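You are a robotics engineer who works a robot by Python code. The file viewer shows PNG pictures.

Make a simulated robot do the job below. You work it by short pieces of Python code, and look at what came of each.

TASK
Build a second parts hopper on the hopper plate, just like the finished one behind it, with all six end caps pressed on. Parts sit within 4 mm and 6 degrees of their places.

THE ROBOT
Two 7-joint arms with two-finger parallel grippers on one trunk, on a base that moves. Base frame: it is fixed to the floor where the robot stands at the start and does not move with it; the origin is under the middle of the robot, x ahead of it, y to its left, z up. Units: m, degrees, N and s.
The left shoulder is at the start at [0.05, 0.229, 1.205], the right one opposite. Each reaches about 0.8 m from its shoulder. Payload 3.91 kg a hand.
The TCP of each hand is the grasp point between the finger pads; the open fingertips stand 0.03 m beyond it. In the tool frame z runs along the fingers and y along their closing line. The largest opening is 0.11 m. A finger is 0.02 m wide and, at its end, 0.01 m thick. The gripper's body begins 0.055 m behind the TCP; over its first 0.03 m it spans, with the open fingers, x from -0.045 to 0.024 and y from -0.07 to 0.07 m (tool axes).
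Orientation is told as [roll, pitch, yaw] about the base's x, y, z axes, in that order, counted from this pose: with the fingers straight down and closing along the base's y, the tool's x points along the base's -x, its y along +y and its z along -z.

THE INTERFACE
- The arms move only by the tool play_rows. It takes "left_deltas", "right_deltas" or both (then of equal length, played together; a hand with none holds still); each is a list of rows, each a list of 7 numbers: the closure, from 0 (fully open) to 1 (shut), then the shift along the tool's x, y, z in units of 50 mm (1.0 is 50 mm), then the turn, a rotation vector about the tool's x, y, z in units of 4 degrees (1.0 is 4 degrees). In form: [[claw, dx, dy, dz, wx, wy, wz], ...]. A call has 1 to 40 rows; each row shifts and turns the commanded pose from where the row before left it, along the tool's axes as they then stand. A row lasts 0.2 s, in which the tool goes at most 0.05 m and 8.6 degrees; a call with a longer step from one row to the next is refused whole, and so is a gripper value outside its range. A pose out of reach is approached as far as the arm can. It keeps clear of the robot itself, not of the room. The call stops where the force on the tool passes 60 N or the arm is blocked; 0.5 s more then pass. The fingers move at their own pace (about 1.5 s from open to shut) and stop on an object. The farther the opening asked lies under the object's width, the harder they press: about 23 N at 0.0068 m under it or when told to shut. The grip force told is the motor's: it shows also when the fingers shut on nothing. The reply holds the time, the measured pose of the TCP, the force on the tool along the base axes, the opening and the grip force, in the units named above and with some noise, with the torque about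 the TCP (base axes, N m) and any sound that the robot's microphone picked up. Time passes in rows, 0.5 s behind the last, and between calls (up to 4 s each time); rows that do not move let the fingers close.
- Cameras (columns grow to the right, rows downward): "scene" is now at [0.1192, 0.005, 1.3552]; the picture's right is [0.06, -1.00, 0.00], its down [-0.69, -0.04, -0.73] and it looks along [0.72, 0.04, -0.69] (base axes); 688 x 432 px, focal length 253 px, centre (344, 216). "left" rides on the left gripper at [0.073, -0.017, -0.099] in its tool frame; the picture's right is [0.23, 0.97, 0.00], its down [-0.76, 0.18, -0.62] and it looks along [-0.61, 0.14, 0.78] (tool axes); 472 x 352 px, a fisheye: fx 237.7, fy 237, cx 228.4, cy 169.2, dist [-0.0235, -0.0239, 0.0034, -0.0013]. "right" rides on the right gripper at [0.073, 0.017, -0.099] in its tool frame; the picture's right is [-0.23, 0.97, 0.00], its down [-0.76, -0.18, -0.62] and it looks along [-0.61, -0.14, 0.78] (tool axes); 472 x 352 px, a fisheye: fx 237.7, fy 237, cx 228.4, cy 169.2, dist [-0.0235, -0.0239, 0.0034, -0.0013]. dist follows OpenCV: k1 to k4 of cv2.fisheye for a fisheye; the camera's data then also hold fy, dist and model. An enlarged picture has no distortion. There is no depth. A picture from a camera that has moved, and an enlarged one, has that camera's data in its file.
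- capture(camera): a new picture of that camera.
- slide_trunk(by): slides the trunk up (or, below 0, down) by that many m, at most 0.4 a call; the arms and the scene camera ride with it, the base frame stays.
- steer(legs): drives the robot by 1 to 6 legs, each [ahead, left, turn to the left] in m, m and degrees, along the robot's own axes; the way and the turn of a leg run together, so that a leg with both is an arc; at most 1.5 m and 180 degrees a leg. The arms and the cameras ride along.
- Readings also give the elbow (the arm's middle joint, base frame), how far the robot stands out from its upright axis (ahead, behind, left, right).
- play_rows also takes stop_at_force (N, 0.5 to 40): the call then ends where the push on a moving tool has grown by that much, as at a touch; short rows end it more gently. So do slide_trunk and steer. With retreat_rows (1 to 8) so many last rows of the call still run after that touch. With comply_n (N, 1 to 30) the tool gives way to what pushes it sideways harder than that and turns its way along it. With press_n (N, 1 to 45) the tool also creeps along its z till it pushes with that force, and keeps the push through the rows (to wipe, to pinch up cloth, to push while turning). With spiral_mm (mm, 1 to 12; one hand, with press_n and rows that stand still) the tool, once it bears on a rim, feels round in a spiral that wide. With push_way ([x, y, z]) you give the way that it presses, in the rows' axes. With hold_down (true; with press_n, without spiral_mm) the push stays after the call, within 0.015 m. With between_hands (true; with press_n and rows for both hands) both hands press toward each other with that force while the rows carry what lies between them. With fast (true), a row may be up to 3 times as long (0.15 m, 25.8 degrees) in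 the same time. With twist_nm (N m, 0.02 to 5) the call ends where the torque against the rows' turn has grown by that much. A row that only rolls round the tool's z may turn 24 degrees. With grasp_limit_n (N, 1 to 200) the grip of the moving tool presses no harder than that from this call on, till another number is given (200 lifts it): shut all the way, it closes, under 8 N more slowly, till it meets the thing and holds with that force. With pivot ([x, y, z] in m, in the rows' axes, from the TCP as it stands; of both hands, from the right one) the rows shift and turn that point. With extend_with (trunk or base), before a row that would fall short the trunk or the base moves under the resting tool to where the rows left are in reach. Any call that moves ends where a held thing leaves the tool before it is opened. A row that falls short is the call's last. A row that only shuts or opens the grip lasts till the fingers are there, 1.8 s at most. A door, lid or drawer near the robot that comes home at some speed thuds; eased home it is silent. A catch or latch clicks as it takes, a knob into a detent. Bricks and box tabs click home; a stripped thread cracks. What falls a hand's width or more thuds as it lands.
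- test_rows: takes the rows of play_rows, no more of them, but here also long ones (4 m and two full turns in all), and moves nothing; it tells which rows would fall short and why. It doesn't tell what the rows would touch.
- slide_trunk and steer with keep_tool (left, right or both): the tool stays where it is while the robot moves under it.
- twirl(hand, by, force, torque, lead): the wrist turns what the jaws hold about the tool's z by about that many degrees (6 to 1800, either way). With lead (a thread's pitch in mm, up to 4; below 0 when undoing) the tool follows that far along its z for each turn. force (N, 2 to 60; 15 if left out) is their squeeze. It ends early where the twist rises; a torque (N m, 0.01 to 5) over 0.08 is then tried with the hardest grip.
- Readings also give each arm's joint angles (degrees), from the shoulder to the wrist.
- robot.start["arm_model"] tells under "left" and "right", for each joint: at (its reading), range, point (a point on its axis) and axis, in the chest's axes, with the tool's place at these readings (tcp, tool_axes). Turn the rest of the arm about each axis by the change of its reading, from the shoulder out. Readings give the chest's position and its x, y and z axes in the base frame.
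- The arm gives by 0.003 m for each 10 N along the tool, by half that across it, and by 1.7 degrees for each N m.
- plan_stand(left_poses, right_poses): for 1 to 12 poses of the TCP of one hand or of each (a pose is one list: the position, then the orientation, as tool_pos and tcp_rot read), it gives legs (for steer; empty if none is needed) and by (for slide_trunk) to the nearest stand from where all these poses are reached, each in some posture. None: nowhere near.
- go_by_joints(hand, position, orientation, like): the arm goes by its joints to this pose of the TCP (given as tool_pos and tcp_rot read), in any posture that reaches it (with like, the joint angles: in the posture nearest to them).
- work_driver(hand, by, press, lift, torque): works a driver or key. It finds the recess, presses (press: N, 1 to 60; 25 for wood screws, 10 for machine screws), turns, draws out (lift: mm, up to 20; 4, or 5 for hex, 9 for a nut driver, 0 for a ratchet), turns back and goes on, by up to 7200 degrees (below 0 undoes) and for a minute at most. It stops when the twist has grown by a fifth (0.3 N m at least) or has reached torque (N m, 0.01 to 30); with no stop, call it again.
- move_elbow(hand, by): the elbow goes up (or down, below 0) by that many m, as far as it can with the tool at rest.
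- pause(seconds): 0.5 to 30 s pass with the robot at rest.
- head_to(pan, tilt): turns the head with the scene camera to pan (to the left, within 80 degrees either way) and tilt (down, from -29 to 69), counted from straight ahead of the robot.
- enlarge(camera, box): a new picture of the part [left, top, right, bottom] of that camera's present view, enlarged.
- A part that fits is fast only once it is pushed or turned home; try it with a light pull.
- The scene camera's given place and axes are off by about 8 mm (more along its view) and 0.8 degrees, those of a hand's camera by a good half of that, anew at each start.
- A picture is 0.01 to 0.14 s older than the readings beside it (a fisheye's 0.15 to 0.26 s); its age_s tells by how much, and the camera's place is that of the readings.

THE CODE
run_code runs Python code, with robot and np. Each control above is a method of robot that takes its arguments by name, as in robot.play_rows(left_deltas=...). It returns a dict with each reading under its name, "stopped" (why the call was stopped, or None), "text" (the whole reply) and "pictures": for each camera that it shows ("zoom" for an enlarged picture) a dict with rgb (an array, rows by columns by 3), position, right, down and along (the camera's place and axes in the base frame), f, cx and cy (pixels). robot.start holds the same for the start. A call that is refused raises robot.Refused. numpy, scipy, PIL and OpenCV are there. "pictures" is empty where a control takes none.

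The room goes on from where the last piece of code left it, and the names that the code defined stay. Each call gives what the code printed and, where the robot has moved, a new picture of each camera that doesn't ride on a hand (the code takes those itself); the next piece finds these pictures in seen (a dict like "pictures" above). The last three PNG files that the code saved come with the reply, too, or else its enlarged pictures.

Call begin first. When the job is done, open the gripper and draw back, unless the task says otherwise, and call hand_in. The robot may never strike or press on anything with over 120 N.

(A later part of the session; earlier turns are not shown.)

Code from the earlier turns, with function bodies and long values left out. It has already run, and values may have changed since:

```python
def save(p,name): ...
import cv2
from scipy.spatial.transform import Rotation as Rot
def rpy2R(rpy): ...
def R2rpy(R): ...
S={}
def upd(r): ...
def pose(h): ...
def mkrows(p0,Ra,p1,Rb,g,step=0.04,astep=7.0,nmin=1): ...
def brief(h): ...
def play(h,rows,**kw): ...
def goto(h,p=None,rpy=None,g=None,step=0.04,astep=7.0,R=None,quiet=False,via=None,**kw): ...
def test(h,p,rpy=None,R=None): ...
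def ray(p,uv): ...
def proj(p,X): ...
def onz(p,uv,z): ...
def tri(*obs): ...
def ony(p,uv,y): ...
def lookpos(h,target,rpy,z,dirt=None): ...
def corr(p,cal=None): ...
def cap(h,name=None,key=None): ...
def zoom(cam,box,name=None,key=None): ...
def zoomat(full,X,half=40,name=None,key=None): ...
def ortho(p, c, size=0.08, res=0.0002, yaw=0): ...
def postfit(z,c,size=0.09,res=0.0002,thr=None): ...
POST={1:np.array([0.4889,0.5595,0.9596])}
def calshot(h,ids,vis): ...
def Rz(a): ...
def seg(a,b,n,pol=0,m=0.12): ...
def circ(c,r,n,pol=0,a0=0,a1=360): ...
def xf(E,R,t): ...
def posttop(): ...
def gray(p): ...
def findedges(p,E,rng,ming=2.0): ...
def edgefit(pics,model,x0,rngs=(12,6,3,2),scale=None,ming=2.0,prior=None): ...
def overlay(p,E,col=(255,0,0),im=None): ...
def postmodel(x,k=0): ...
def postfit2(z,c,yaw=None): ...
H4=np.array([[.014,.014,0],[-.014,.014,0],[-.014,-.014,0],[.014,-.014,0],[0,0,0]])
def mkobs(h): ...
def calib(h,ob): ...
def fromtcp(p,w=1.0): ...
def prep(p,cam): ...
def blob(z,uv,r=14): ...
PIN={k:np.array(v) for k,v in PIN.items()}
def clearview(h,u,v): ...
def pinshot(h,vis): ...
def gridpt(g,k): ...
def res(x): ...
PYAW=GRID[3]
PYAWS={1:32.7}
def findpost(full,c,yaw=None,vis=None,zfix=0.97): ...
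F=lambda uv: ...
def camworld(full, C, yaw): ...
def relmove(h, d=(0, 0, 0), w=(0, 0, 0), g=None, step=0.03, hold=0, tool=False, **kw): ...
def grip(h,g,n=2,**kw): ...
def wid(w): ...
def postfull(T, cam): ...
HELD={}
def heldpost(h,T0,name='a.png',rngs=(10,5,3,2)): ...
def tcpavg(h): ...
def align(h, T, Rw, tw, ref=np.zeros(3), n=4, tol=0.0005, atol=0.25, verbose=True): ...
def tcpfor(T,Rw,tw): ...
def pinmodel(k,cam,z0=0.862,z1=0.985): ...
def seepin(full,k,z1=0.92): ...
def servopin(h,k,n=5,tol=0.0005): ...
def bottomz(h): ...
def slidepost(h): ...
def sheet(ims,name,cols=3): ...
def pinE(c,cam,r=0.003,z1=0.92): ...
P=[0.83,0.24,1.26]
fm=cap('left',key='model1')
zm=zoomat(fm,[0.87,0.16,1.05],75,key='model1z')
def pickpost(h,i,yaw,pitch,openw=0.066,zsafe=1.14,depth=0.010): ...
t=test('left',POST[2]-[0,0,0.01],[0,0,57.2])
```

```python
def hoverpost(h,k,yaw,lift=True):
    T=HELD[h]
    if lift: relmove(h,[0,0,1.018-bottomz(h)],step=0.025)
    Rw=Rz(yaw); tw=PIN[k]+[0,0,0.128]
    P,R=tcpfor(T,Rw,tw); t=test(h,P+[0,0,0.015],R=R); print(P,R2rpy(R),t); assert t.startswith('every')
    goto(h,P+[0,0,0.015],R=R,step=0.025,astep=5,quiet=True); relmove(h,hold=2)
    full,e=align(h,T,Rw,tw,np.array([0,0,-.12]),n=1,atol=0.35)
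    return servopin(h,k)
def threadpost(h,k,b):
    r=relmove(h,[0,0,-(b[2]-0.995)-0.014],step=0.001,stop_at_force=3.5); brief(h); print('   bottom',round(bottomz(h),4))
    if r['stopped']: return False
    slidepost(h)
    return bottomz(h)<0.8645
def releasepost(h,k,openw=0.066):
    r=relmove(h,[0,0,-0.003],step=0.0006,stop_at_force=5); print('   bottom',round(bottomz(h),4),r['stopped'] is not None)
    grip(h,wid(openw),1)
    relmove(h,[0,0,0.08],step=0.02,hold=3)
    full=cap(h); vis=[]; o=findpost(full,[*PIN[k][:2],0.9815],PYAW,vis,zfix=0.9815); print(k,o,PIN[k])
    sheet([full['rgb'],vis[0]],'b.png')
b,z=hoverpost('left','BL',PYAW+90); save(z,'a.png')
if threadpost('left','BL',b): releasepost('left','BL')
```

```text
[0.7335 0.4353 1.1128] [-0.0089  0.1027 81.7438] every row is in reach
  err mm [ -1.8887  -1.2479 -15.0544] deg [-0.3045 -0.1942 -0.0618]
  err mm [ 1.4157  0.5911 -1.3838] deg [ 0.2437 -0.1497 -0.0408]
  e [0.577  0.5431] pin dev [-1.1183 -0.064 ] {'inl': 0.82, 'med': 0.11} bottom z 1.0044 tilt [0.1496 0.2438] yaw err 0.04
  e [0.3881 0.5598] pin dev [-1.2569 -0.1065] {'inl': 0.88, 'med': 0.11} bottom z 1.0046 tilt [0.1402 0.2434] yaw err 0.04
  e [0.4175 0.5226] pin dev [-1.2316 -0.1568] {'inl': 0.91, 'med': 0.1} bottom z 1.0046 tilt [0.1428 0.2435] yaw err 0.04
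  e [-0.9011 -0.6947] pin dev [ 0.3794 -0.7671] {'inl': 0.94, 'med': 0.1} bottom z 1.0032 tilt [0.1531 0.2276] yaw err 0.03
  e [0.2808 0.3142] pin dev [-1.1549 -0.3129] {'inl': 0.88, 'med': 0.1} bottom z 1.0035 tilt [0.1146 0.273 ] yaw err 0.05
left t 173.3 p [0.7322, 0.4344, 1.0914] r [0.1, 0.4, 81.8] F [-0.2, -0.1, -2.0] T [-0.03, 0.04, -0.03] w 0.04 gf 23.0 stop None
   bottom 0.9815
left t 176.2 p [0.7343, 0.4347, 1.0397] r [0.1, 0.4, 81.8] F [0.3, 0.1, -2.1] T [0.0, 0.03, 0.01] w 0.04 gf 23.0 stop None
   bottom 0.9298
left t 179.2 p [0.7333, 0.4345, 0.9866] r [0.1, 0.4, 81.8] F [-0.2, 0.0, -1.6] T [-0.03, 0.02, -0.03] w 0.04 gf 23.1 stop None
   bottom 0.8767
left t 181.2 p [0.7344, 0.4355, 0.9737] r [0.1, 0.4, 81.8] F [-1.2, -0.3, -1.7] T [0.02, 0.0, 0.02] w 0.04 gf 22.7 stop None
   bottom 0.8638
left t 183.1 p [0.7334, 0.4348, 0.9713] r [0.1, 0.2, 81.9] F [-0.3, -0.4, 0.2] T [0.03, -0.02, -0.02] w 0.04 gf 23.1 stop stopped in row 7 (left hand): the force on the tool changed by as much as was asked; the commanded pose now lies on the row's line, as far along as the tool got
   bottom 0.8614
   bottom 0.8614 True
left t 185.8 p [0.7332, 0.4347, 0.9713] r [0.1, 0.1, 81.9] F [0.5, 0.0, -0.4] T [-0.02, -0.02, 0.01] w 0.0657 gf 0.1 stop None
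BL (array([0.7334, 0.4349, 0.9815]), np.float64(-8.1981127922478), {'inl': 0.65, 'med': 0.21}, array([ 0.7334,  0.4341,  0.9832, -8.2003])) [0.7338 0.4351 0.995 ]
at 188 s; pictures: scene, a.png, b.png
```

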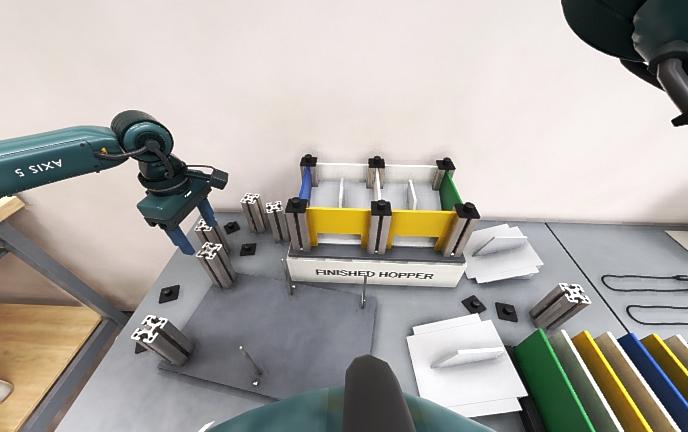

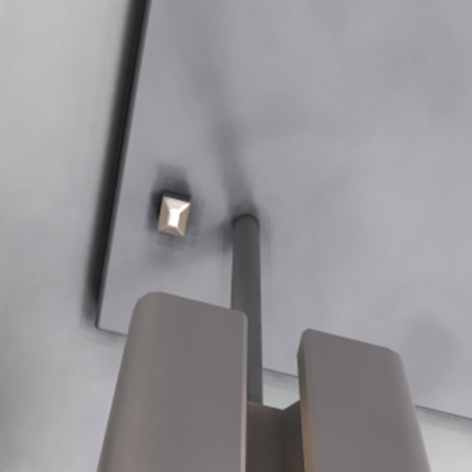

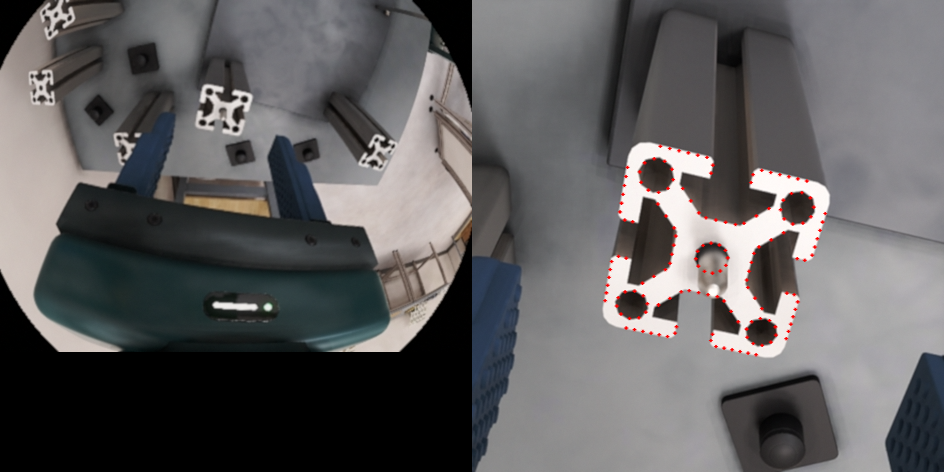

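```python
relmove('left',[0,0,0.08])
t=test('left',POST[3]+[0,0,0.15],[0,-10,0.6]); print(t); assert t.startswith('every')
pickpost('left',3,0.6,-10)
relmove('left',[0,0,1.022-bottomz('left')],step=0.025)
goto('left',[0.64,0.40,pose('left')[0][2]],step=0.03)
goto('left',[0.64,0.12,pose('left')[0][2]],step=0.03)
```

```text
every row is in reach
  post [0.8208 0.4874 0.97  ] 0.67 {'inl': 0.9, 'med': 0.4} e [ -0.5412   0.1388 -58.6215] [0.2734 0.0885 0.0898]
  post [0.8208 0.4874 0.97  ] 0.62 {'inl': 0.92, 'med': 0.39} e [ -0.5297   0.0653 -58.6715] [0.2727 0.0883 0.0316]
left t 197.4 p [0.8195, 0.4876, 0.9609] r [-0.2, -10.1, 0.7] F [-1.1, -0.1, 0.3] T [0.04, 0.0, 0.01] w 0.0657 gf 0.1 stop None
left t 198.5 p [0.8195, 0.4877, 0.961] r [-0.2, -10.0, 0.7] F [-0.9, -1.0, 1.0] T [-0.01, 0.03, 0.01] w 0.0399 gf 22.9 stop None
left t 201.3 p [0.8178, 0.4874, 0.9911] r [-0.2, -10.1, 0.7] F [0.7, -0.3, -2.5] T [0.0, 0.02, 0.03] w 0.0399 gf 22.6 stop None
held: top in tool mm [-3.9688 -0.3707 -9.6274] bottom [ 17.0575   0.1002 108.5152] rot dev deg [ 0.0279 -0.0086  0.0935] {'inl': 0.62, 'med': 0.22} world tilt [ 0.0239 -0.0025]
left t 204.9 p [0.6402, 0.4002, 1.1305] r [-0.1, -10.1, 0.7] F [-0.8, 0.3, -1.9] T [-0.02, -0.01, -0.02] w 0.0399 gf 22.9 stop None
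left t 207.3 p [0.6395, 0.1201, 1.131] r [-0.1, -10.1, 0.7] F [-0.5, 0.1, -1.3] T [0.0, -0.02, -0.05] w 0.0399 gf 23.4 stop None
at 207 s; pictures: scene, a.png
```

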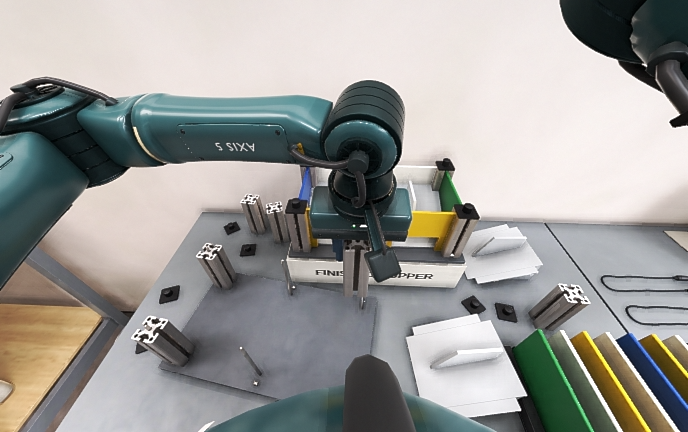

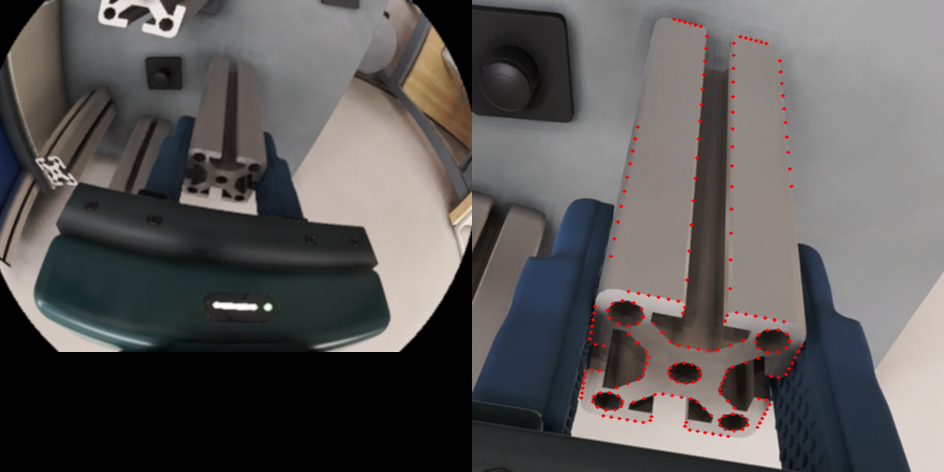

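```python
b,z=hoverpost('left','BR',PYAW,lift=False); save(z,'a.png')
if threadpost('left','BR',b): releasepost('left','BR')
```

```text
[0.6823 0.0987 1.1128] [ -0.2284 -10.0914  -8.3427] every row is in reach
  err mm [  0.8701  -1.1626 -17.4344] deg [-0.0149 -0.1698 -0.1185]
  err mm [-0.5618  1.4217  0.9975] deg [-0.0717 -0.1606 -0.1015]
  e [-0.5618  1.4217] pin dev [0.57   0.3359] {'inl': 0.53, 'med': 0.19} bottom z 1.002 tilt [ 0.1607 -0.0715] yaw err 0.1
  e [0.9118 0.5578] pin dev [-0.4211  0.991 ] {'inl': 0.62, 'med': 0.22} bottom z 1.0019 tilt [ 0.1428 -0.0256] yaw err 0.11
  e [ 0.6152 -0.2288] pin dev [0.1137 0.002 ] {'inl': 0.59, 'med': 0.26} bottom z 1.0022 tilt [ 0.1675 -0.0549] yaw err 0.17
  e [-0.5916 -0.9232] pin dev [-0.2431  0.664 ] {'inl': 0.59, 'med': 0.26} bottom z 1.0006 tilt [ 0.2251 -0.049 ] yaw err 0.11
  e [-0.3192  0.6938] pin dev [0.8462 0.158 ] {'inl': 0.47, 'med': 0.16} bottom z 1.002 tilt [ 0.1435 -0.0404] yaw err 0.12
  e [ 1.284 -1.203] pin dev [-1.2276  0.9657] {'inl': 0.53, 'med': 0.2} bottom z 1.0004 tilt [ 0.159  -0.0647] yaw err 0.13
left t 218.5 p [0.6796, 0.0994, 1.0907] r [-0.2, -9.9, -8.2] F [0.7, -0.2, -1.5] T [-0.03, -0.05, -0.03] w 0.0399 gf 23.1 stop None
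   bottom 0.9809
left t 221.4 p [0.681, 0.0991, 1.0386] r [-0.2, -10.0, -8.2] F [-0.1, -0.3, -1.5] T [-0.01, -0.01, 0.0] w 0.0399 gf 23.8 stop None
   bottom 0.9288
left t 224.4 p [0.6814, 0.0988, 0.9889] r [-0.2, -10.0, -8.2] F [0.7, 0.0, -1.6] T [-0.01, -0.05, -0.01] w 0.0399 gf 23.6 stop None
   bottom 0.8791
left t 226.9 p [0.6813, 0.099, 0.9751] r [-0.2, -9.9, -8.2] F [0.4, -0.2, -2.9] T [0.02, 0.0, -0.02] w 0.0399 gf 23.4 stop None
   bottom 0.8653
left t 228.9 p [0.6818, 0.0993, 0.9734] r [-0.4, -10.0, -8.6] F [0.5, 0.6, -1.8] T [0.12, -0.03, 0.01] w 0.0399 gf 23.0 stop stopped in row 7 (left hand): the force on the tool changed by as much as was asked; the commanded pose now lies on the row's line, as far along as the tool got
   bottom 0.8636
   bottom 0.8615 True
left t 231.4 p [0.6808, 0.0984, 0.9715] r [-0.6, -10.2, -8.5] F [0.1, -0.6, 0.1] T [0.0, -0.01, 0.01] w 0.0659 gf 0.1 stop None
BR (array([0.6834, 0.0979, 0.9815]), np.float64(-8.585380715591514), {'inl': 0.81, 'med': 0.38}, array([ 0.683 ,  0.0979,  0.9822, -8.5973])) [0.6845 0.0981 0.995 ]
at 233 s; pictures: scene, a.png, b.png
```

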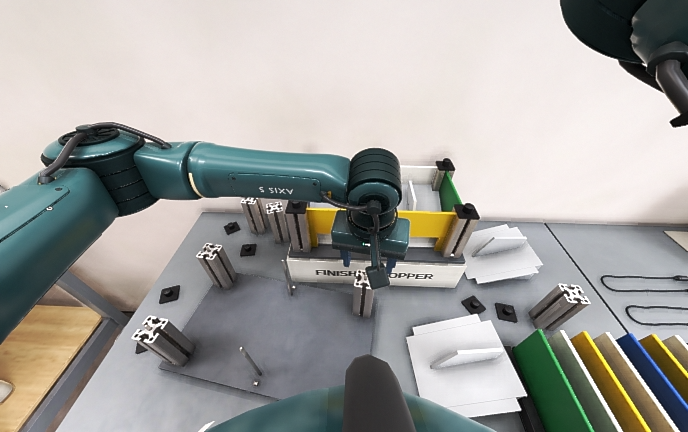

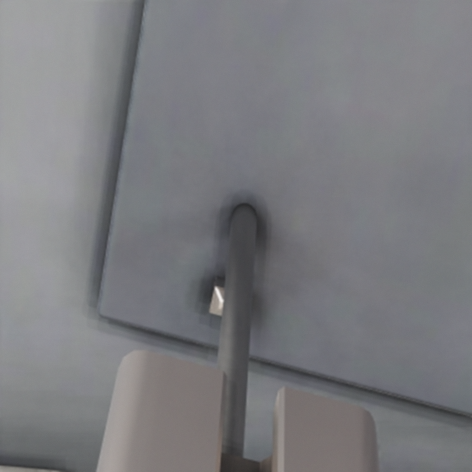

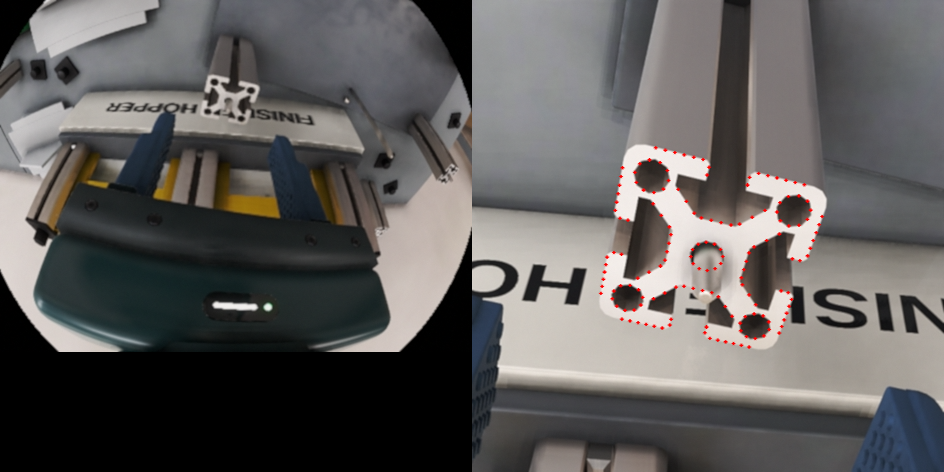

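```python
def servopin(h,k,n=4,tol=0.0006):
    T=HELD[h]
    for i in range(n+1):
        full=cap(h); P,R=full['tcp']; Rc=R@T[0]; b=P+R@T[1]+Rc@[0,0,-.12]
        x,q,z=seepin(full,k); c=x[:2] if (q['inl']>0.4 and np.linalg.norm(x[:2]-PIN[k][:2])<0.003 and 0.0026<x[2]<0.0034) else PIN[k][:2]
        c=0.85*c+0.15*PIN[k][:2]
        e=c-b[:2]
        print('  e',e*1000,'pin dev',(x[:2]-PIN[k][:2])*1000,round(x[2]*1000,2),q,'bottom z',round(b[2],4),'tilt',np.degrees(Rc[:2,2]),'yaw err',round((np.degrees(np.arctan2(Rc[1,0],Rc[0,0]))-PYAW+45)%90-45,2))
        if np.linalg.norm(e)<tol or i==n: break
        relmove(h,[0.7*e[0],0.7*e[1],0],hold=3)
    return b,z
relmove('left',[-0.02,0,0.10])
goto('left',[0.70,0.41,1.16],[0,-20,-6.6])
t=test('left',POST[4]+[0,0,0.18],[0,-20,-6.6]); print(t); assert t.startswith('every')
pickpost('left',4,-6.6,-20,openw=0.056)
```

```text
left t 236.5 p [0.6992, 0.41, 1.1604] r [0.1, -20.0, -6.7] F [0.5, -0.1, 0.4] T [0.02, 0.01, 0.01] w 0.0659 gf 0.0 stop None
every row is in reach
  post [0.928  0.4133 0.97  ] -6.51 {'inl': 0.89, 'med': 0.31} e [ -0.6079   0.5892 -59.865 ] [-0.1617  0.153   0.1076]
  post [0.9283 0.4127 0.97  ] -6.59 {'inl': 0.84, 'med': 0.22} e [  0.1345   0.4448 -59.7408] [-0.109   0.1701  0.0479]
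left t 244.0 p [0.9233, 0.4137, 0.9612] r [0.1, -19.9, -6.6] F [-0.2, 0.2, -0.2] T [0.01, 0.0, -0.03] w 0.0559 gf 0.0 stop None
left t 245.1 p [0.9235, 0.4136, 0.9612] r [0.1, -20.0, -6.3] F [1.1, -0.8, -0.4] T [-0.01, 0.03, -0.02] w 0.0399 gf 23.2 stop None
left t 247.1 p [0.9235, 0.4129, 0.9897] r [0.1, -20.0, -6.3] F [-0.7, -0.2, -1.1] T [-0.03, 0.04, 0.01] w 0.0399 gf 23.4 stop None
held: top in tool mm [-7.0036 -0.3223 -7.5139] bottom [ 34.2865  -0.3117 105.1588] rot dev deg [0.0985 0.1263 0.1876] {'inl': 0.56, 'med': 0.21} world tilt [ 0.0601 -0.0968]
at 247 s; pictures: scene, a.png
```

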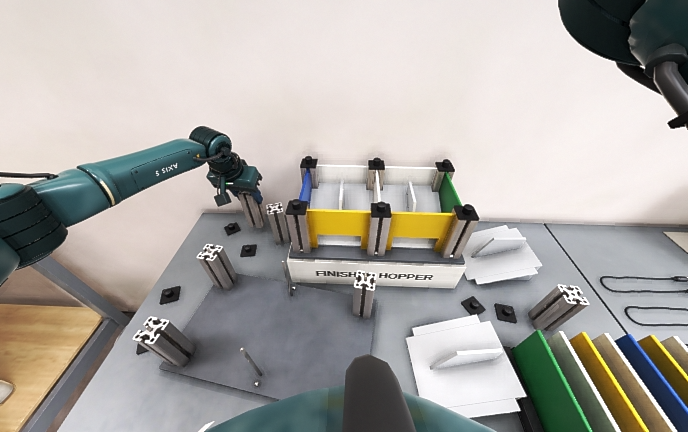

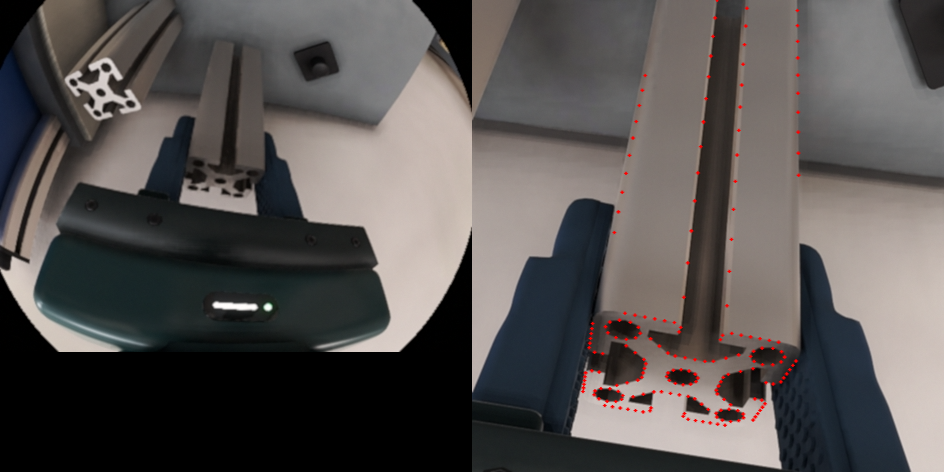

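```python
def heldpost(h,T0,name='a.png',rngs=(8,5,3,2)):
    full=cap(h); P,R=full['tcp']
    Rp=R@T0[0]; tp=P+R@T0[1]
    vb=proj(full,tp+Rp@[-.02,0,-.12])[0][1]
    z=zoom(h,[160,max(0,min(55,vb-12)),300,210])
    mk=lambda x:(Rp@Rot.from_rotvec(x[3:]).as_matrix(),tp+x[:3])
    x,q=edgefit([z],lambda x,k:postfull(mk(x),z['position']),np.zeros(6),rngs=rngs,ming=3)
    Rw,tw=mk(x); T=(R.T@Rw,R.T@(tw-P))
    print('held: top in tool mm',T[1]*1000,'bottom',(T[1]+T[0]@[0,0,-.12])*1000,'rot dev deg',np.degrees(x[3:]),q,'world tilt',np.degrees(Rw[:2,2]))
    if name: sheet([full['rgb'],overlay(z,postfull((Rw,tw),z['position']))],name)
    return T
relmove('left',[0,0,1.022-bottomz('left')],step=0.025,hold=2)
HELD['left']=heldpost('left',HELD['left'],'a.png')
zz=pose('left')[0][2]
goto('left',[0.68,0.40,zz],step=0.03)
goto('left',[0.68,0.28,zz],step=0.03)
b,z=hoverpost('left','BM',PYAW,lift=False)
full=cap('left'); vis=[]
for k in ('BL','BR'):
    print(k,proj(full,PIN[k]),findpost(full,[*PIN[k][:2],0.9815],PYAW,vis,zfix=0.9815),PIN[k])
sheet([full['rgb'],z['rgb']]+vis,'b.png',4)
```

```text
held: top in tool mm [-7.1653 -0.2903 -7.2845] bottom [ 34.1687  -0.4357 105.3719] rot dev deg [-0.0745  0.0221 -0.1376] {'inl': 0.59, 'med': 0.16} world tilt [0.073  0.0037]
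left t 251.3 p [0.6821, 0.4015, 1.132] r [0.1, -20.0, -6.3] F [0.3, 0.2, -1.2] T [0.03, 0.02, 0.01] w 0.0399 gf 22.9 stop None
left t 252.8 p [0.6789, 0.2798, 1.133] r [0.2, -20.1, -6.3] F [0.2, 0.8, -2.7] T [-0.02, 0.02, 0.02] w 0.0399 gf 23.1 stop None
[0.705  0.2675 1.1137] [  0.0739 -20.1482  -8.0832] every row is in reach
  err mm [ -1.3904   0.2282 -15.495 ] deg [-0.0288 -0.1305  0.1136]
  err mm [0.8292 0.452  0.335 ] deg [ 0.0299 -0.2196  0.1044]
  e [0.586 0.291] pin dev [-0.2862 -0.1894] 2.95 {'inl': 0.5, 'med': 0.13} bottom z 1.0026 tilt [0.2196 0.0297] yaw err -0.1
  e [0.5338 0.3565] pin dev [-0.1249 -0.2657] 2.94 {'inl': 0.56, 'med': 0.17} bottom z 1.0029 tilt [0.1562 0.0379] yaw err -0.11
  e [ 0.4478 -0.2573] pin dev [-0.045   0.5749] 2.91 {'inl': 0.53, 'med': 0.26} bottom z 1.0037 tilt [ 0.1707 -0.0479] yaw err -0.08
BL [[375.4299 106.9995]] (array([0.734 , 0.4354, 0.9815]), np.float64(-8.14794731059025), {'inl': 0.85, 'med': 0.25}, array([ 0.7332,  0.4345,  0.9827, -8.1546])) [0.7338 0.4351 0.995 ]
BR [[72.7223 41.5564]] (array([0.6841, 0.0979, 0.9815]), np.float64(-8.402820074961364), {'inl': 0.76, 'med': 0.3}, array([ 0.6834,  0.0992,  0.9831, -8.3797])) [0.6845 0.0981 0.995 ]
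at 257 s; pictures: scene, a.png, b.png
```

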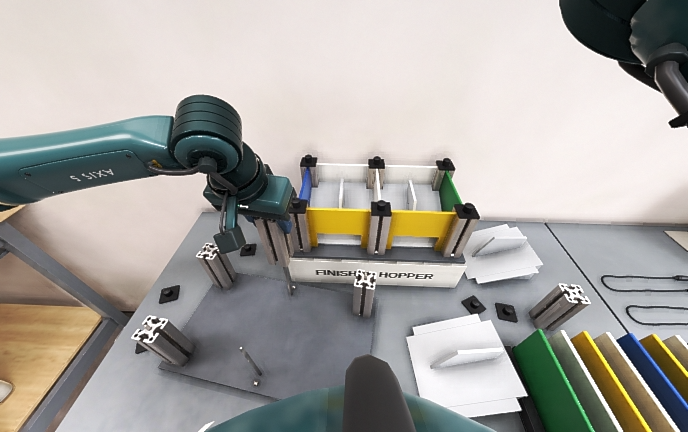

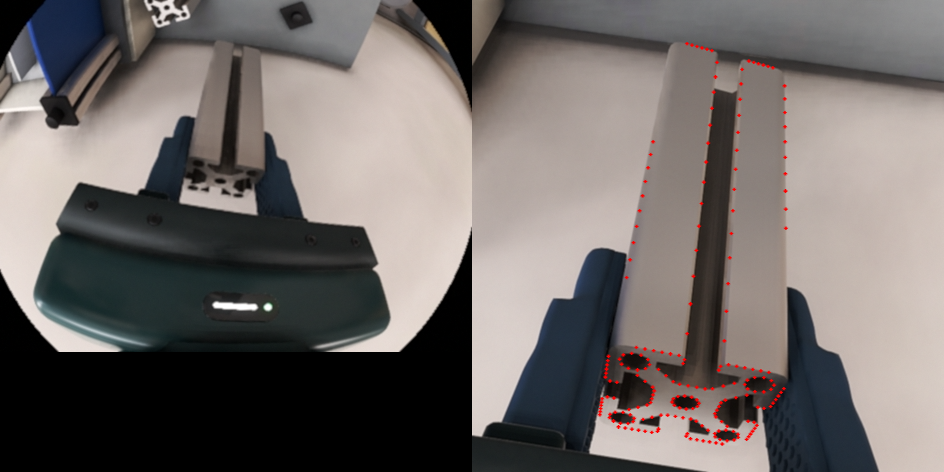

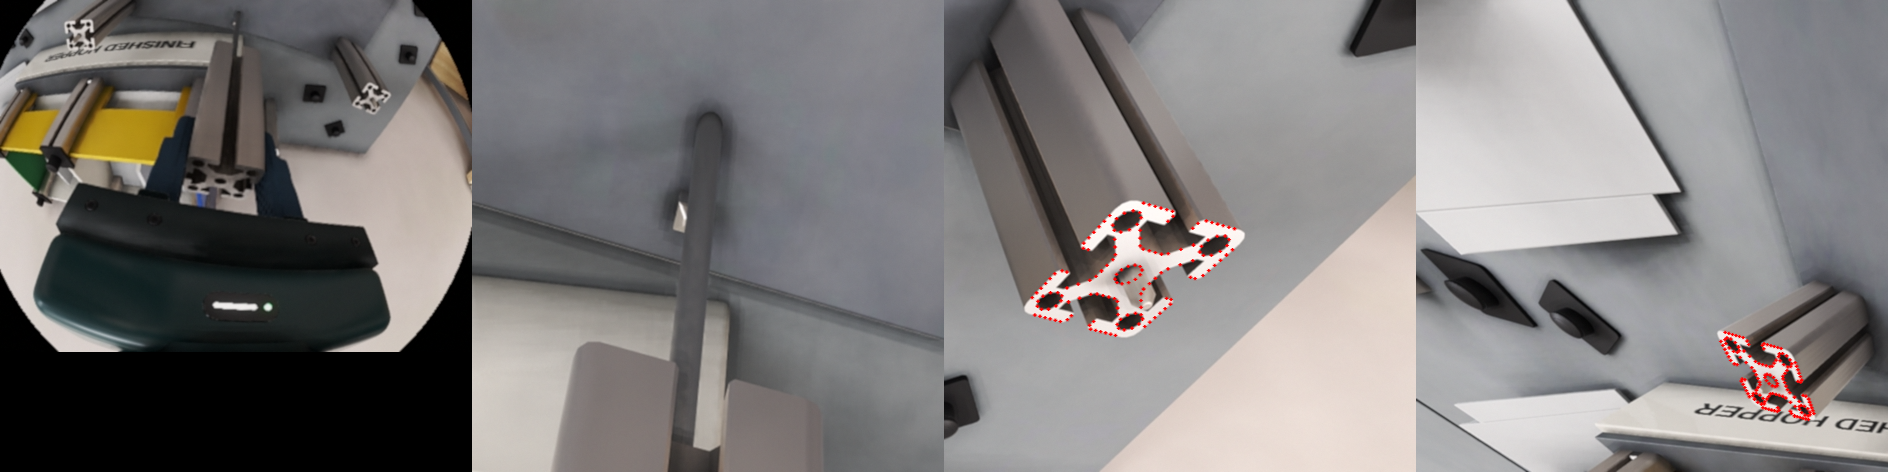

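```python
if threadpost('left','BM',b): releasepost('left','BM')
```

```text
left t 262.0 p [0.7056, 0.2671, 1.0921] r [0.1, -19.9, -8.3] F [-1.1, 0.3, -0.9] T [-0.02, 0.1, 0.02] w 0.0399 gf 23.3 stop None
   bottom 0.9814
left t 265.0 p [0.7053, 0.2674, 1.0395] r [0.0, -19.8, -8.3] F [-2.4, -0.5, -1.3] T [0.01, 0.1, -0.01] w 0.0399 gf 23.1 stop None
   bottom 0.9288
left t 268.0 p [0.7062, 0.2676, 0.9901] r [0.1, -20.1, -8.2] F [-2.8, 0.6, -1.7] T [0.02, 0.01, -0.04] w 0.0399 gf 23.1 stop None
   bottom 0.8794
left t 270.7 p [0.7045, 0.2685, 0.9737] r [0.1, -20.1, -8.2] F [-3.0, -0.4, -2.0] T [-0.05, -0.06, 0.04] w 0.0399 gf 22.8 stop None
   bottom 0.863
left t 272.6 p [0.7045, 0.269, 0.9719] r [0.1, -20.1, -8.2] F [-4.7, 0.8, 0.2] T [-0.07, -0.08, -0.04] w 0.0399 gf 23.3 stop stopped in row 7 (left hand): the force on the tool changed by as much as was asked; the commanded pose now lies on the row's line, as far along as the tool got
   bottom 0.8612
   bottom 0.8612 True
left t 275.6 p [0.7046, 0.269, 0.972] r [0.1, -20.1, -8.1] F [0.5, -0.1, 0.1] T [-0.02, 0.01, -0.04] w 0.0659 gf 0.1 stop None
BM (array([0.7099, 0.2674, 0.9815]), np.float64(-8.34789358300833), {'inl': 0.85, 'med': 0.39}, array([ 0.7093,  0.2674,  0.9823, -8.3384])) [0.7091 0.2666 0.995 ]
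at 277 s; pictures: scene, b.png
```

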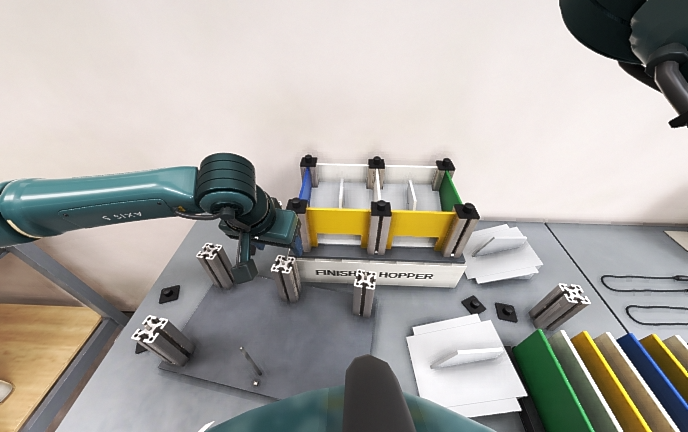

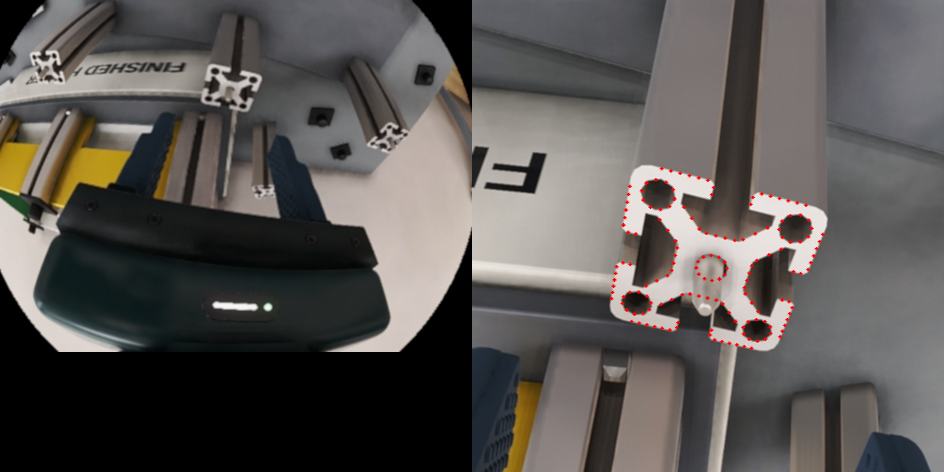

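```python
relmove('left',[-0.02,0,0.11])
goto('left',[0.74,0.36,1.17],[0,0,20.2],g=wid(0.056))
for zz in (1.17,0.96):
    print(test('left',[POST[5][0],POST[5][1],zz],[0,0,20.2]))
goto('left',[POST[5][0],POST[5][1],1.16],[0,0,20.2])
r=goto('left',[POST[5][0],POST[5][1],1.04],[0,0,20.2],step=0.01,stop_at_force=5)
full=cap('left'); z=zoom('scene',[210,90,350,240]); sheet([full['rgb'],z['rgb']],'a.png')
```

```text
left t 280.2 p [0.7402, 0.3607, 1.1685] r [0.0, 0.2, 20.2] F [-1.1, 0.7, 0.4] T [-0.01, 0.02, 0.04] w 0.0555 gf 0.1 stop None
every row is in reach
every row is in reach
left t 281.5 p [0.8959, 0.3366, 1.1605] r [0.0, 0.4, 20.1] F [-1.0, -0.1, -0.5] T [-0.02, -0.02, -0.02] w 0.0555 gf 0.2 stop None
left t 286.7 p [0.8976, 0.3383, 1.04] r [-0.1, -0.3, 20.1] F [0.1, 0.2, -0.3] T [0.04, -0.02, 0.01] w 0.0555 gf 0.1 stop None
at 287 s; pictures: scene, a.png
```

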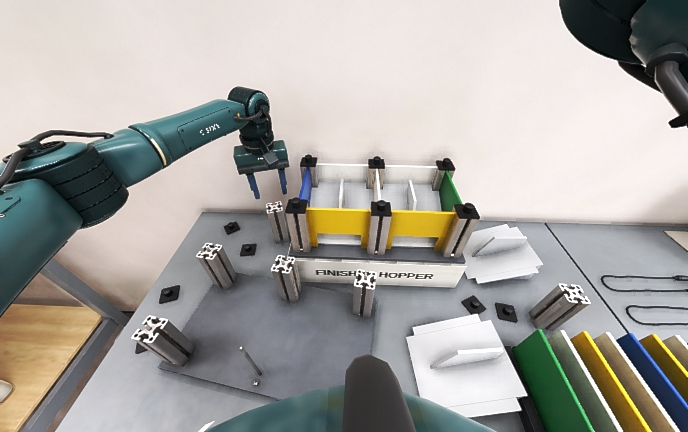

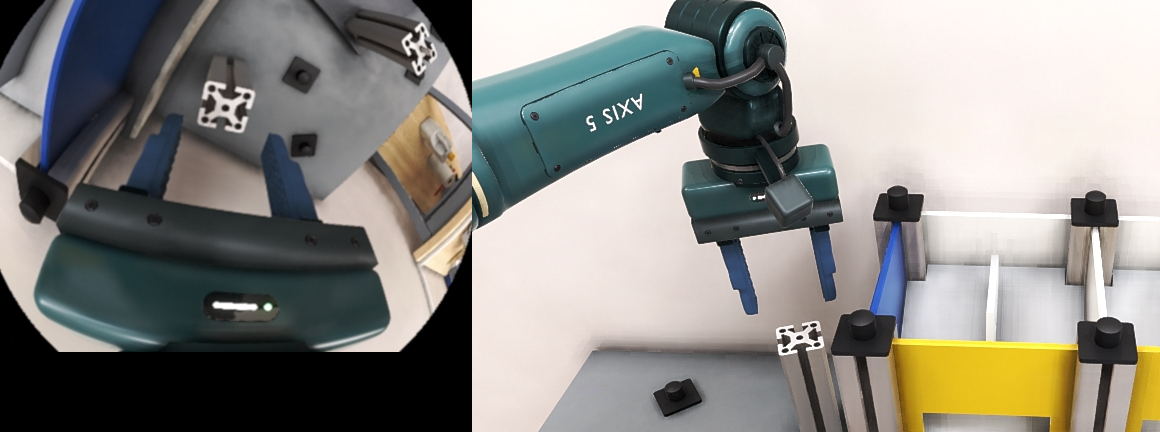

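```python
h='left'
full=cap(h); C,a,q,x4=findpost(full,POST[5],PYAWS[5]); P,Rt=full['tcp']; e=C-[0,0,0.008]-P; print(C,a,q,e*1000)
r=relmove(h,e,step=0.003,stop_at_force=3); brief(h)
assert not r['stopped']
z=zoom('scene',[210,110,350,260],'b.png')
grip(h,1.0,1); upd(robot.pause(seconds=0.5))
P,Rt=pose(h); T0=(Rt.T@Rz(a),Rt.T@(C-P))
relmove(h,[0,0.003,0.03],step=0.01,hold=2); brief(h)
HELD[h]=heldpost(h,T0,'a.png')
r=relmove(h,[-0.01,0.03,1.022-bottomz(h)],step=0.01,stop_at_force=5); brief(h)
```

```text
[0.8963 0.3369 0.97  ] 20.199729787171965 {'inl': 0.81, 'med': 0.18} [ -2.4229  -1.1507 -78.1609]
left t 292.5 p [0.8977, 0.3368, 0.9606] r [-0.1, -0.3, 20.2] F [-0.1, -0.3, 0.3] T [0.02, 0.02, -0.04] w 0.0555 gf 0.1 stop None
left t 293.6 p [0.8976, 0.3371, 0.9605] r [-0.1, -0.3, 20.2] F [-0.5, -0.4, 0.2] T [-0.01, 0.02, 0.01] w 0.0399 gf 22.8 stop None
left t 295.4 p [0.8963, 0.3402, 0.9917] r [-0.1, -0.3, 20.2] F [0.1, 0.5, -2.2] T [-0.03, 0.01, 0.04] w 0.0399 gf 22.9 stop None
held: top in tool mm [ 0.7298 -0.3971 -8.8867] bottom [  1.3209  -0.594  111.1117] rot dev deg [-0.194  -0.0179 -0.07  ] {'inl': 0.59, 'med': 0.28} world tilt [-0.0741  0.1431]
left t 301.6 p [0.8863, 0.3694, 1.1339] r [-0.1, -0.3, 20.2] F [0.2, 0.7, -2.2] T [0.03, -0.03, -0.06] w 0.0399 gf 23.5 stop None
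at 302 s; pictures: scene, b.png, a.png
```

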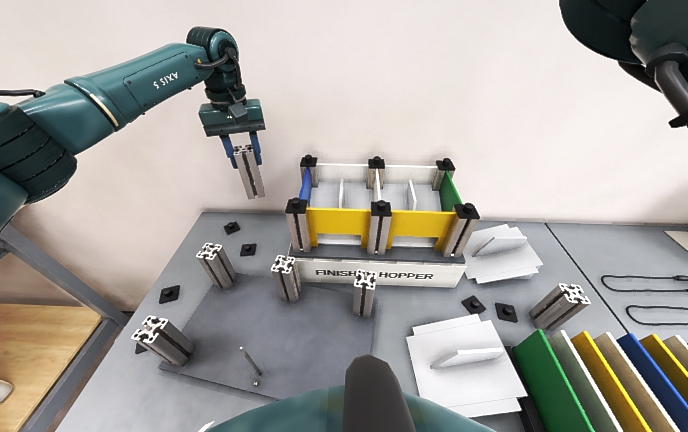

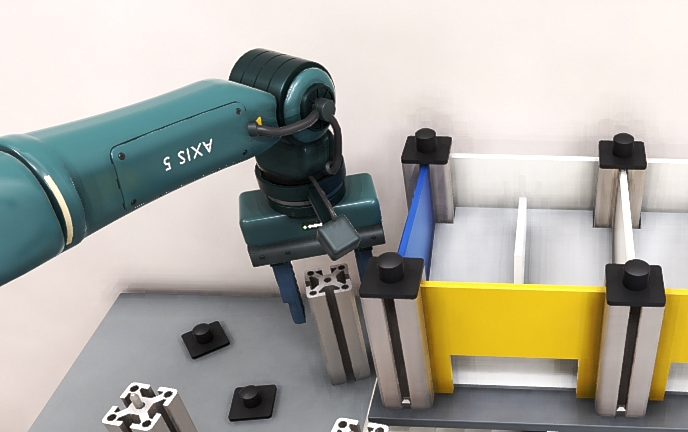

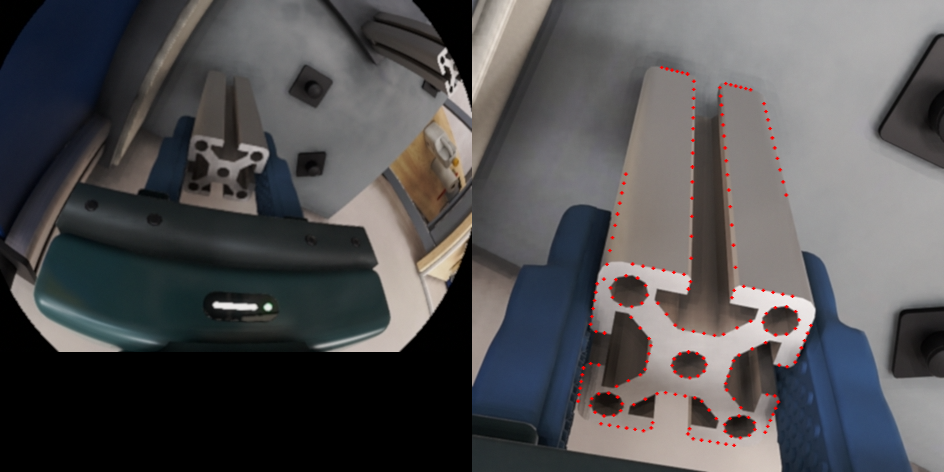

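```python
goto('left',[0.72,0.39,1.15],[0,0,70],step=0.03,astep=5)
r=upd(robot.steer(legs=[[-0.11,0,0]])); print(r['stopped'],S['chest position']); brief('left')
HELD['left']=heldpost('left',HELD['left'],None)
b,z=hoverpost('left','FM',PYAW+90,lift=False); save(z,'a.png')
if threadpost('left','FM',b): releasepost('left','FM')
```

```text
left t 304.1 p [0.7206, 0.3896, 1.1479] r [0.0, -0.3, 70.3] F [0.0, 0.0, -1.3] T [-0.02, 0.0, -0.01] w 0.0399 gf 23.1 stop None
None [0.1666, 0.1199, 1.2766]
left t 305.6 p [0.6081, 0.3902, 1.1482] r [-0.1, -0.3, 70.2] F [-0.7, 0.2, -1.5] T [0.04, -0.04, 0.0] w 0.0399 gf 23.1 stop None
held: top in tool mm [ 0.6285 -0.3794 -8.7781] bottom [  1.2751   0.3236 111.2181] rot dev deg [0.4297 0.0266 0.1199] {'inl': 0.74, 'med': 0.25} world tilt [ 0.2249 -0.0637]
[0.5405 0.2919 1.1142] [-0.3357 -0.3088 81.6203] every row is in reach
  err mm [ -2.0509  -0.1617 -15.6135] deg [0.0456 0.1489 0.1108]
  err mm [-0.5203  0.2715  0.0286] deg [0.0405 0.1353 0.0873]
  e [0.1841 0.1599] pin dev [ 0.8287 -0.1314] 2.94 {'inl': 0.88, 'med': 0.09} bottom z 1.0029 tilt [-0.1353  0.0406] yaw err -0.09
left t 314.1 p [0.5411, 0.2927, 1.0927] r [-0.5, -0.2, 81.5] F [-0.6, 0.6, -1.9] T [-0.07, 0.0, -0.02] w 0.0399 gf 23.2 stop None
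   bottom 0.9815
left t 317.1 p [0.5402, 0.2929, 1.0402] r [-0.5, -0.2, 81.5] F [-0.4, -0.3, -0.6] T [0.02, 0.0, 0.01] w 0.0399 gf 23.1 stop None
   bottom 0.929
left t 320.0 p [0.5405, 0.2922, 0.9889] r [-0.5, -0.2, 81.5] F [0.1, -0.2, -1.3] T [-0.03, 0.01, 0.02] w 0.0399 gf 23.6 stop None
   bottom 0.8777
left t 322.4 p [0.5404, 0.2909, 0.9757] r [-0.5, -0.2, 81.5] F [0.5, -0.5, -1.6] T [-0.01, -0.01, -0.01] w 0.0399 gf 23.2 stop None
   bottom 0.8645
left t 324.3 p [0.5407, 0.2933, 0.9742] r [-0.5, -0.3, 81.5] F [-0.1, 0.3, -0.6] T [0.0, 0.03, -0.01] w 0.0399 gf 22.9 stop stopped in row 7 (left hand): the force on the tool changed by as much as was asked; the commanded pose now lies on the row's line, as far along as the tool got
   bottom 0.863
   bottom 0.8626 True
left t 327.3 p [0.5402, 0.2942, 0.9725] r [-0.2, -0.3, 81.6] F [0.7, -0.4, -0.3] T [0.03, -0.02, 0.0] w 0.0658 gf 0.1 stop None
FM (array([0.5419, 0.2905, 0.9815]), np.float64(-8.466823501752925), {'inl': 0.83, 'med': 0.33}, array([ 0.5419,  0.2904,  0.9818, -8.4482])) [0.5408 0.2912 0.995 ]
at 329 s; pictures: scene, a.png, b.png
```

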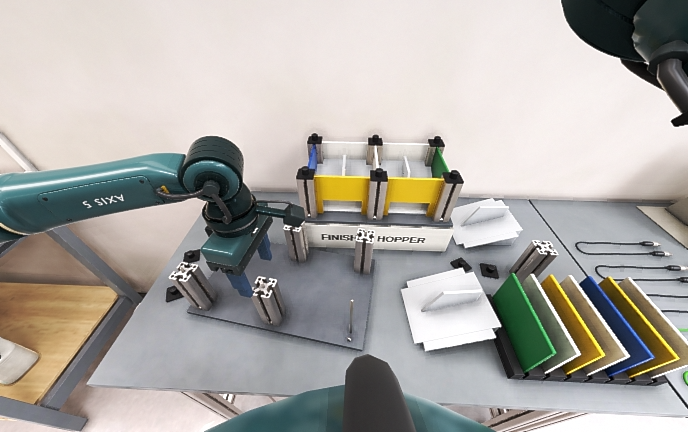

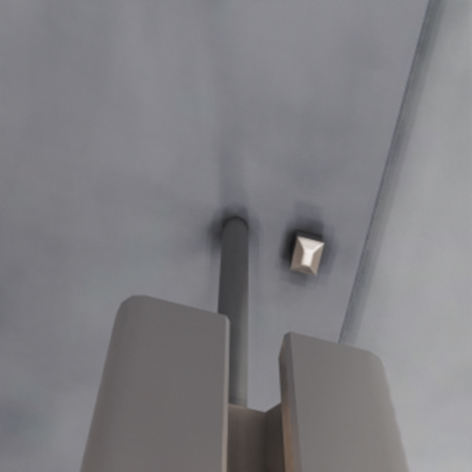

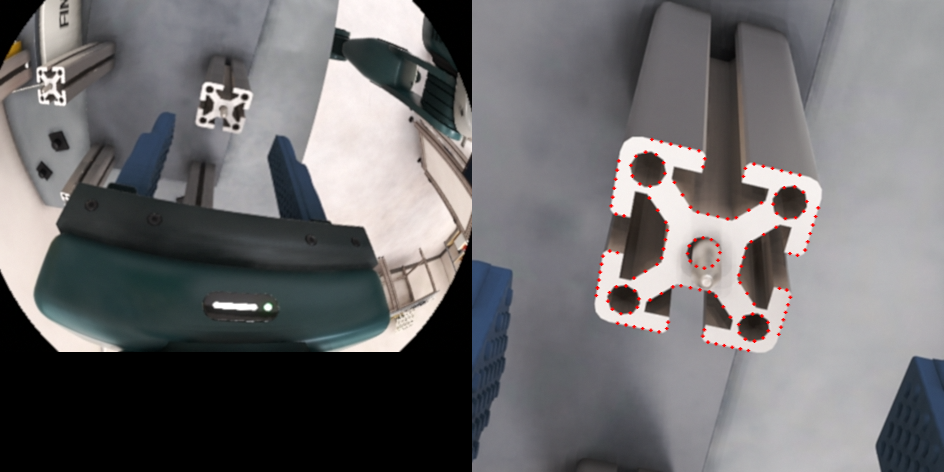

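```python
relmove('left',[0,0,0.12]); goto('left',[0.45,0.55,1.22],[0,0,60],g=0)
sc=cap('scene'); print(onz(sc,(543,247),0.97))
POST[6]=onz(sc,(543,247),0.97)
P=lookpos('right',POST[6],[0,0,0],1.15); print(P,test('right',P,[0,0,0]))
goto('right',P,[0,0,0]); upd(robot.pause(seconds=0.8)); full=cap('right',key='R1')
vis=[]; print(findpost(full,POST[6],None,vis))
sheet([full['rgb']]+vis,'a.png')
```

```text
left t 331.9 p [0.4508, 0.5504, 1.2204] r [-0.1, 0.0, 59.9] F [0.2, -0.6, 0.5] T [0.0, 0.0, -0.01] w 0.1103 gf 0.1 stop None
[ 0.6878 -0.3153  0.97  ]
[ 0.6629 -0.3085  1.15  ] every row is in reach
right t 333.7 p [0.6612, -0.3078, 1.1502] r [-0.1, 0.0, 0.1] F [-0.2, -0.2, 0.7] T [0.01, -0.02, -0.02] w 0.1101 gf 0.0 stop None
(array([ 0.6823, -0.303 ,  0.97  ]), np.float64(-2.7591197265293967), {'inl': 0.28, 'med': 0.32}, array([ 0.6849, -0.3034,  0.9621, -3.0955]))
at 335 s; pictures: scene, a.png
```

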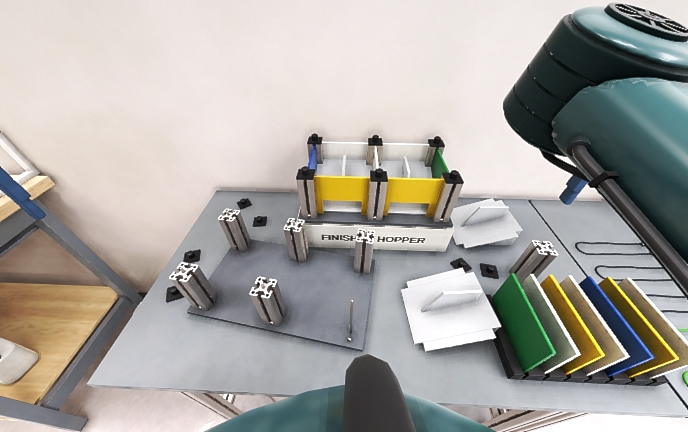

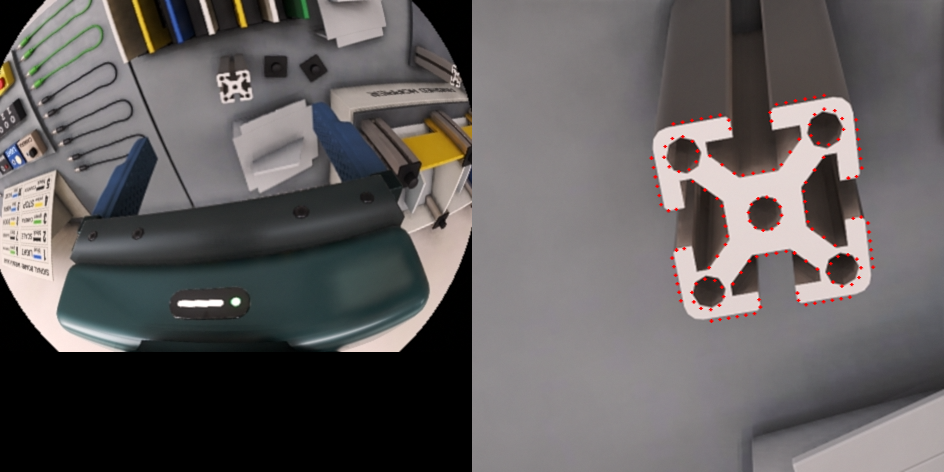

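```python
obR=[]; POST[6]=np.array([0.6849,-0.3034,0.9621])
def calshot2(h,i,C,yaw,ob,vis):
    upd(robot.pause(seconds=0.8)); full=cap(h)
    C2,a,q,x4=findpost(full,C,yaw,None,zfix=C[2])
    z=zoomat(full,x4[:3],half=max(30,min(70,int(237*0.045/np.linalg.norm(C-full['position'])))))
    x,q=edgefit([z],postmodel,x4,rngs=(8,5,3,2),ming=8)
    print('  ',i,x,q,proj(full,x[:3])[0])
    if q['inl']>0.65: ob.append((i,z,proj(z,H4@Rz(x[3]).T+x[:3]),x))
    vis.append(cv2.resize(overlay(z,postmodel(x)),(236,236)))
vis=[]; calshot2('right',6,POST[6],-3,obR,vis)
for rpy,z,dirt in (([0,0,0],1.06,[-0.45,-0.1,0.88]),([0,-30,0],1.12,[-0.4,-0.1,0.9]),([0,0,-60],1.08,[-0.4,-0.1,0.9]),([0,-25,-70],1.1,[-0.4,-0.1,0.9]),([0,0,-70],1.24,[-0.3,0.3,0.9]),([25,0,0],1.1,[-0.4,-0.1,0.9]),([0,0,70],1.1,[-0.3,-0.1,0.9]),([0,-25,70],1.1,[-0.4,-0.1,0.9]),([0,0,120],1.2,[-0.2,-0.4,0.9]),([0,0,170],1.1,[-0.35,-0.1,0.9]),([0,0,90],1.06,[-0.45,-0.1,0.88]),([0,0,30],1.2,[-0.1,0,0.9])):
    P=lookpos('right',POST[6],rpy,z,dirt); t=test('right',P,rpy); print(P,rpy,t[:90])
    if t.startswith('every') and P[1]<-0.22:
        goto('right',P,rpy,quiet=True); calshot2('right',6,POST[6],-3,obR,vis)
sheet(vis,'a.png',7)
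xR=calib('right',obR)
```

```text
6 [ 0.6849 -0.3034  0.9623 -3.0802] {'inl': 0.8, 'med': 0.18} [235.1161  87.1783]
[ 0.6572 -0.298   1.06  ] [0, 0, 0] every row is in reach
   6 [ 0.6853 -0.3034  0.9622 -3.0053] {'inl': 0.87, 'med': 0.21} [229.0688 124.9129]
[ 0.5129 -0.2847  1.12  ] [0, -30, 0] every row is in reach
   6 [ 0.6879 -0.3034  0.9637 -3.0265] {'inl': 0.74, 'med': 0.18} [227.7629 114.3891]
[ 0.6793 -0.2796  1.08  ] [0, 0, -60] right hand would fall short: row 9 (row 9: joint 2, 7 at its end (1 is at the shoulder); s
[ 0.6571 -0.1879  1.1   ] [0, -25, -70] right hand would fall short: row 5, 6, 7, 8, 9 (row 5: the arm would meet the robot's body
[ 0.5329 -0.3027  1.24  ] [0, 0, -70] right hand would fall short: row 10 (row 10: the arm would meet the robot's body; short by
[ 0.6484 -0.3563  1.1   ] [25, 0, 0] every row is in reach
   6 [ 0.6851 -0.301   0.9627 -3.0083] {'inl': 0.83, 'med': 0.22} [228.7937 110.6491]
[ 0.6741 -0.3058  1.1   ] [0, 0, 70] every row is in reach
   6 [ 0.6827 -0.3026  0.9614 -2.935 ] {'inl': 0.86, 'med': 0.24} [222.6425  90.084 ]
[ 0.6319 -0.4097  1.1   ] [0, -25, 70] every row is in reach
   6 [ 0.6844 -0.2996  0.9635 -3.0577] {'inl': 0.85, 'med': 0.21} [228.7011 113.5927]
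[ 0.5709 -0.3714  1.2   ] [0, 0, 120] every row is in reach
   6 [ 0.6821 -0.3023  0.9617 -3.0326] {'inl': 0.87, 'med': 0.19} [145.7247  87.4713]
[ 0.7021 -0.3159  1.1   ] [0, 0, 170] every row is in reach
   6 [ 0.6819 -0.3043  0.9626 -2.9997] {'inl': 0.78, 'med': 0.33} [224.1686 103.8491]
[ 0.6795 -0.3311  1.06  ] [0, 0, 90] every row is in reach
   6 [ 0.6831 -0.3015  0.9627 -2.964 ] {'inl': 0.83, 'med': 0.21} [232.4347 125.5495]
[ 0.7242 -0.3003  1.2   ] [0, 0, 30] every row is in reach
   6 [ 0.6848 -0.3026  0.9627 -2.9583] {'inl': 0.81, 'med': 0.24} [236.2922  37.46  ]
cal mm [-0.7576  2.4828 -5.5823] deg [ 0.0095 -0.0325  0.0073] posts [ 0.6833 -0.3039  0.9681 -3.0263]
[[ 0.052  -0.041   0.0784  0.1979 -0.3806  0.0114 -0.02   -0.0044  0.1229  0.0251]
 [ 0.1982 -0.2121  0.0408  0.0511  1.2362 -0.2119 -0.1047  0.2704 -0.8863 -0.3252]] 0.058757374356580315
sd [  0.4117   0.4467   0.4141   1.2821   1.6033   1.5111   0.1155   0.1152   0.4334 113.3534]
at 359 s; pictures: scene, a.png
```

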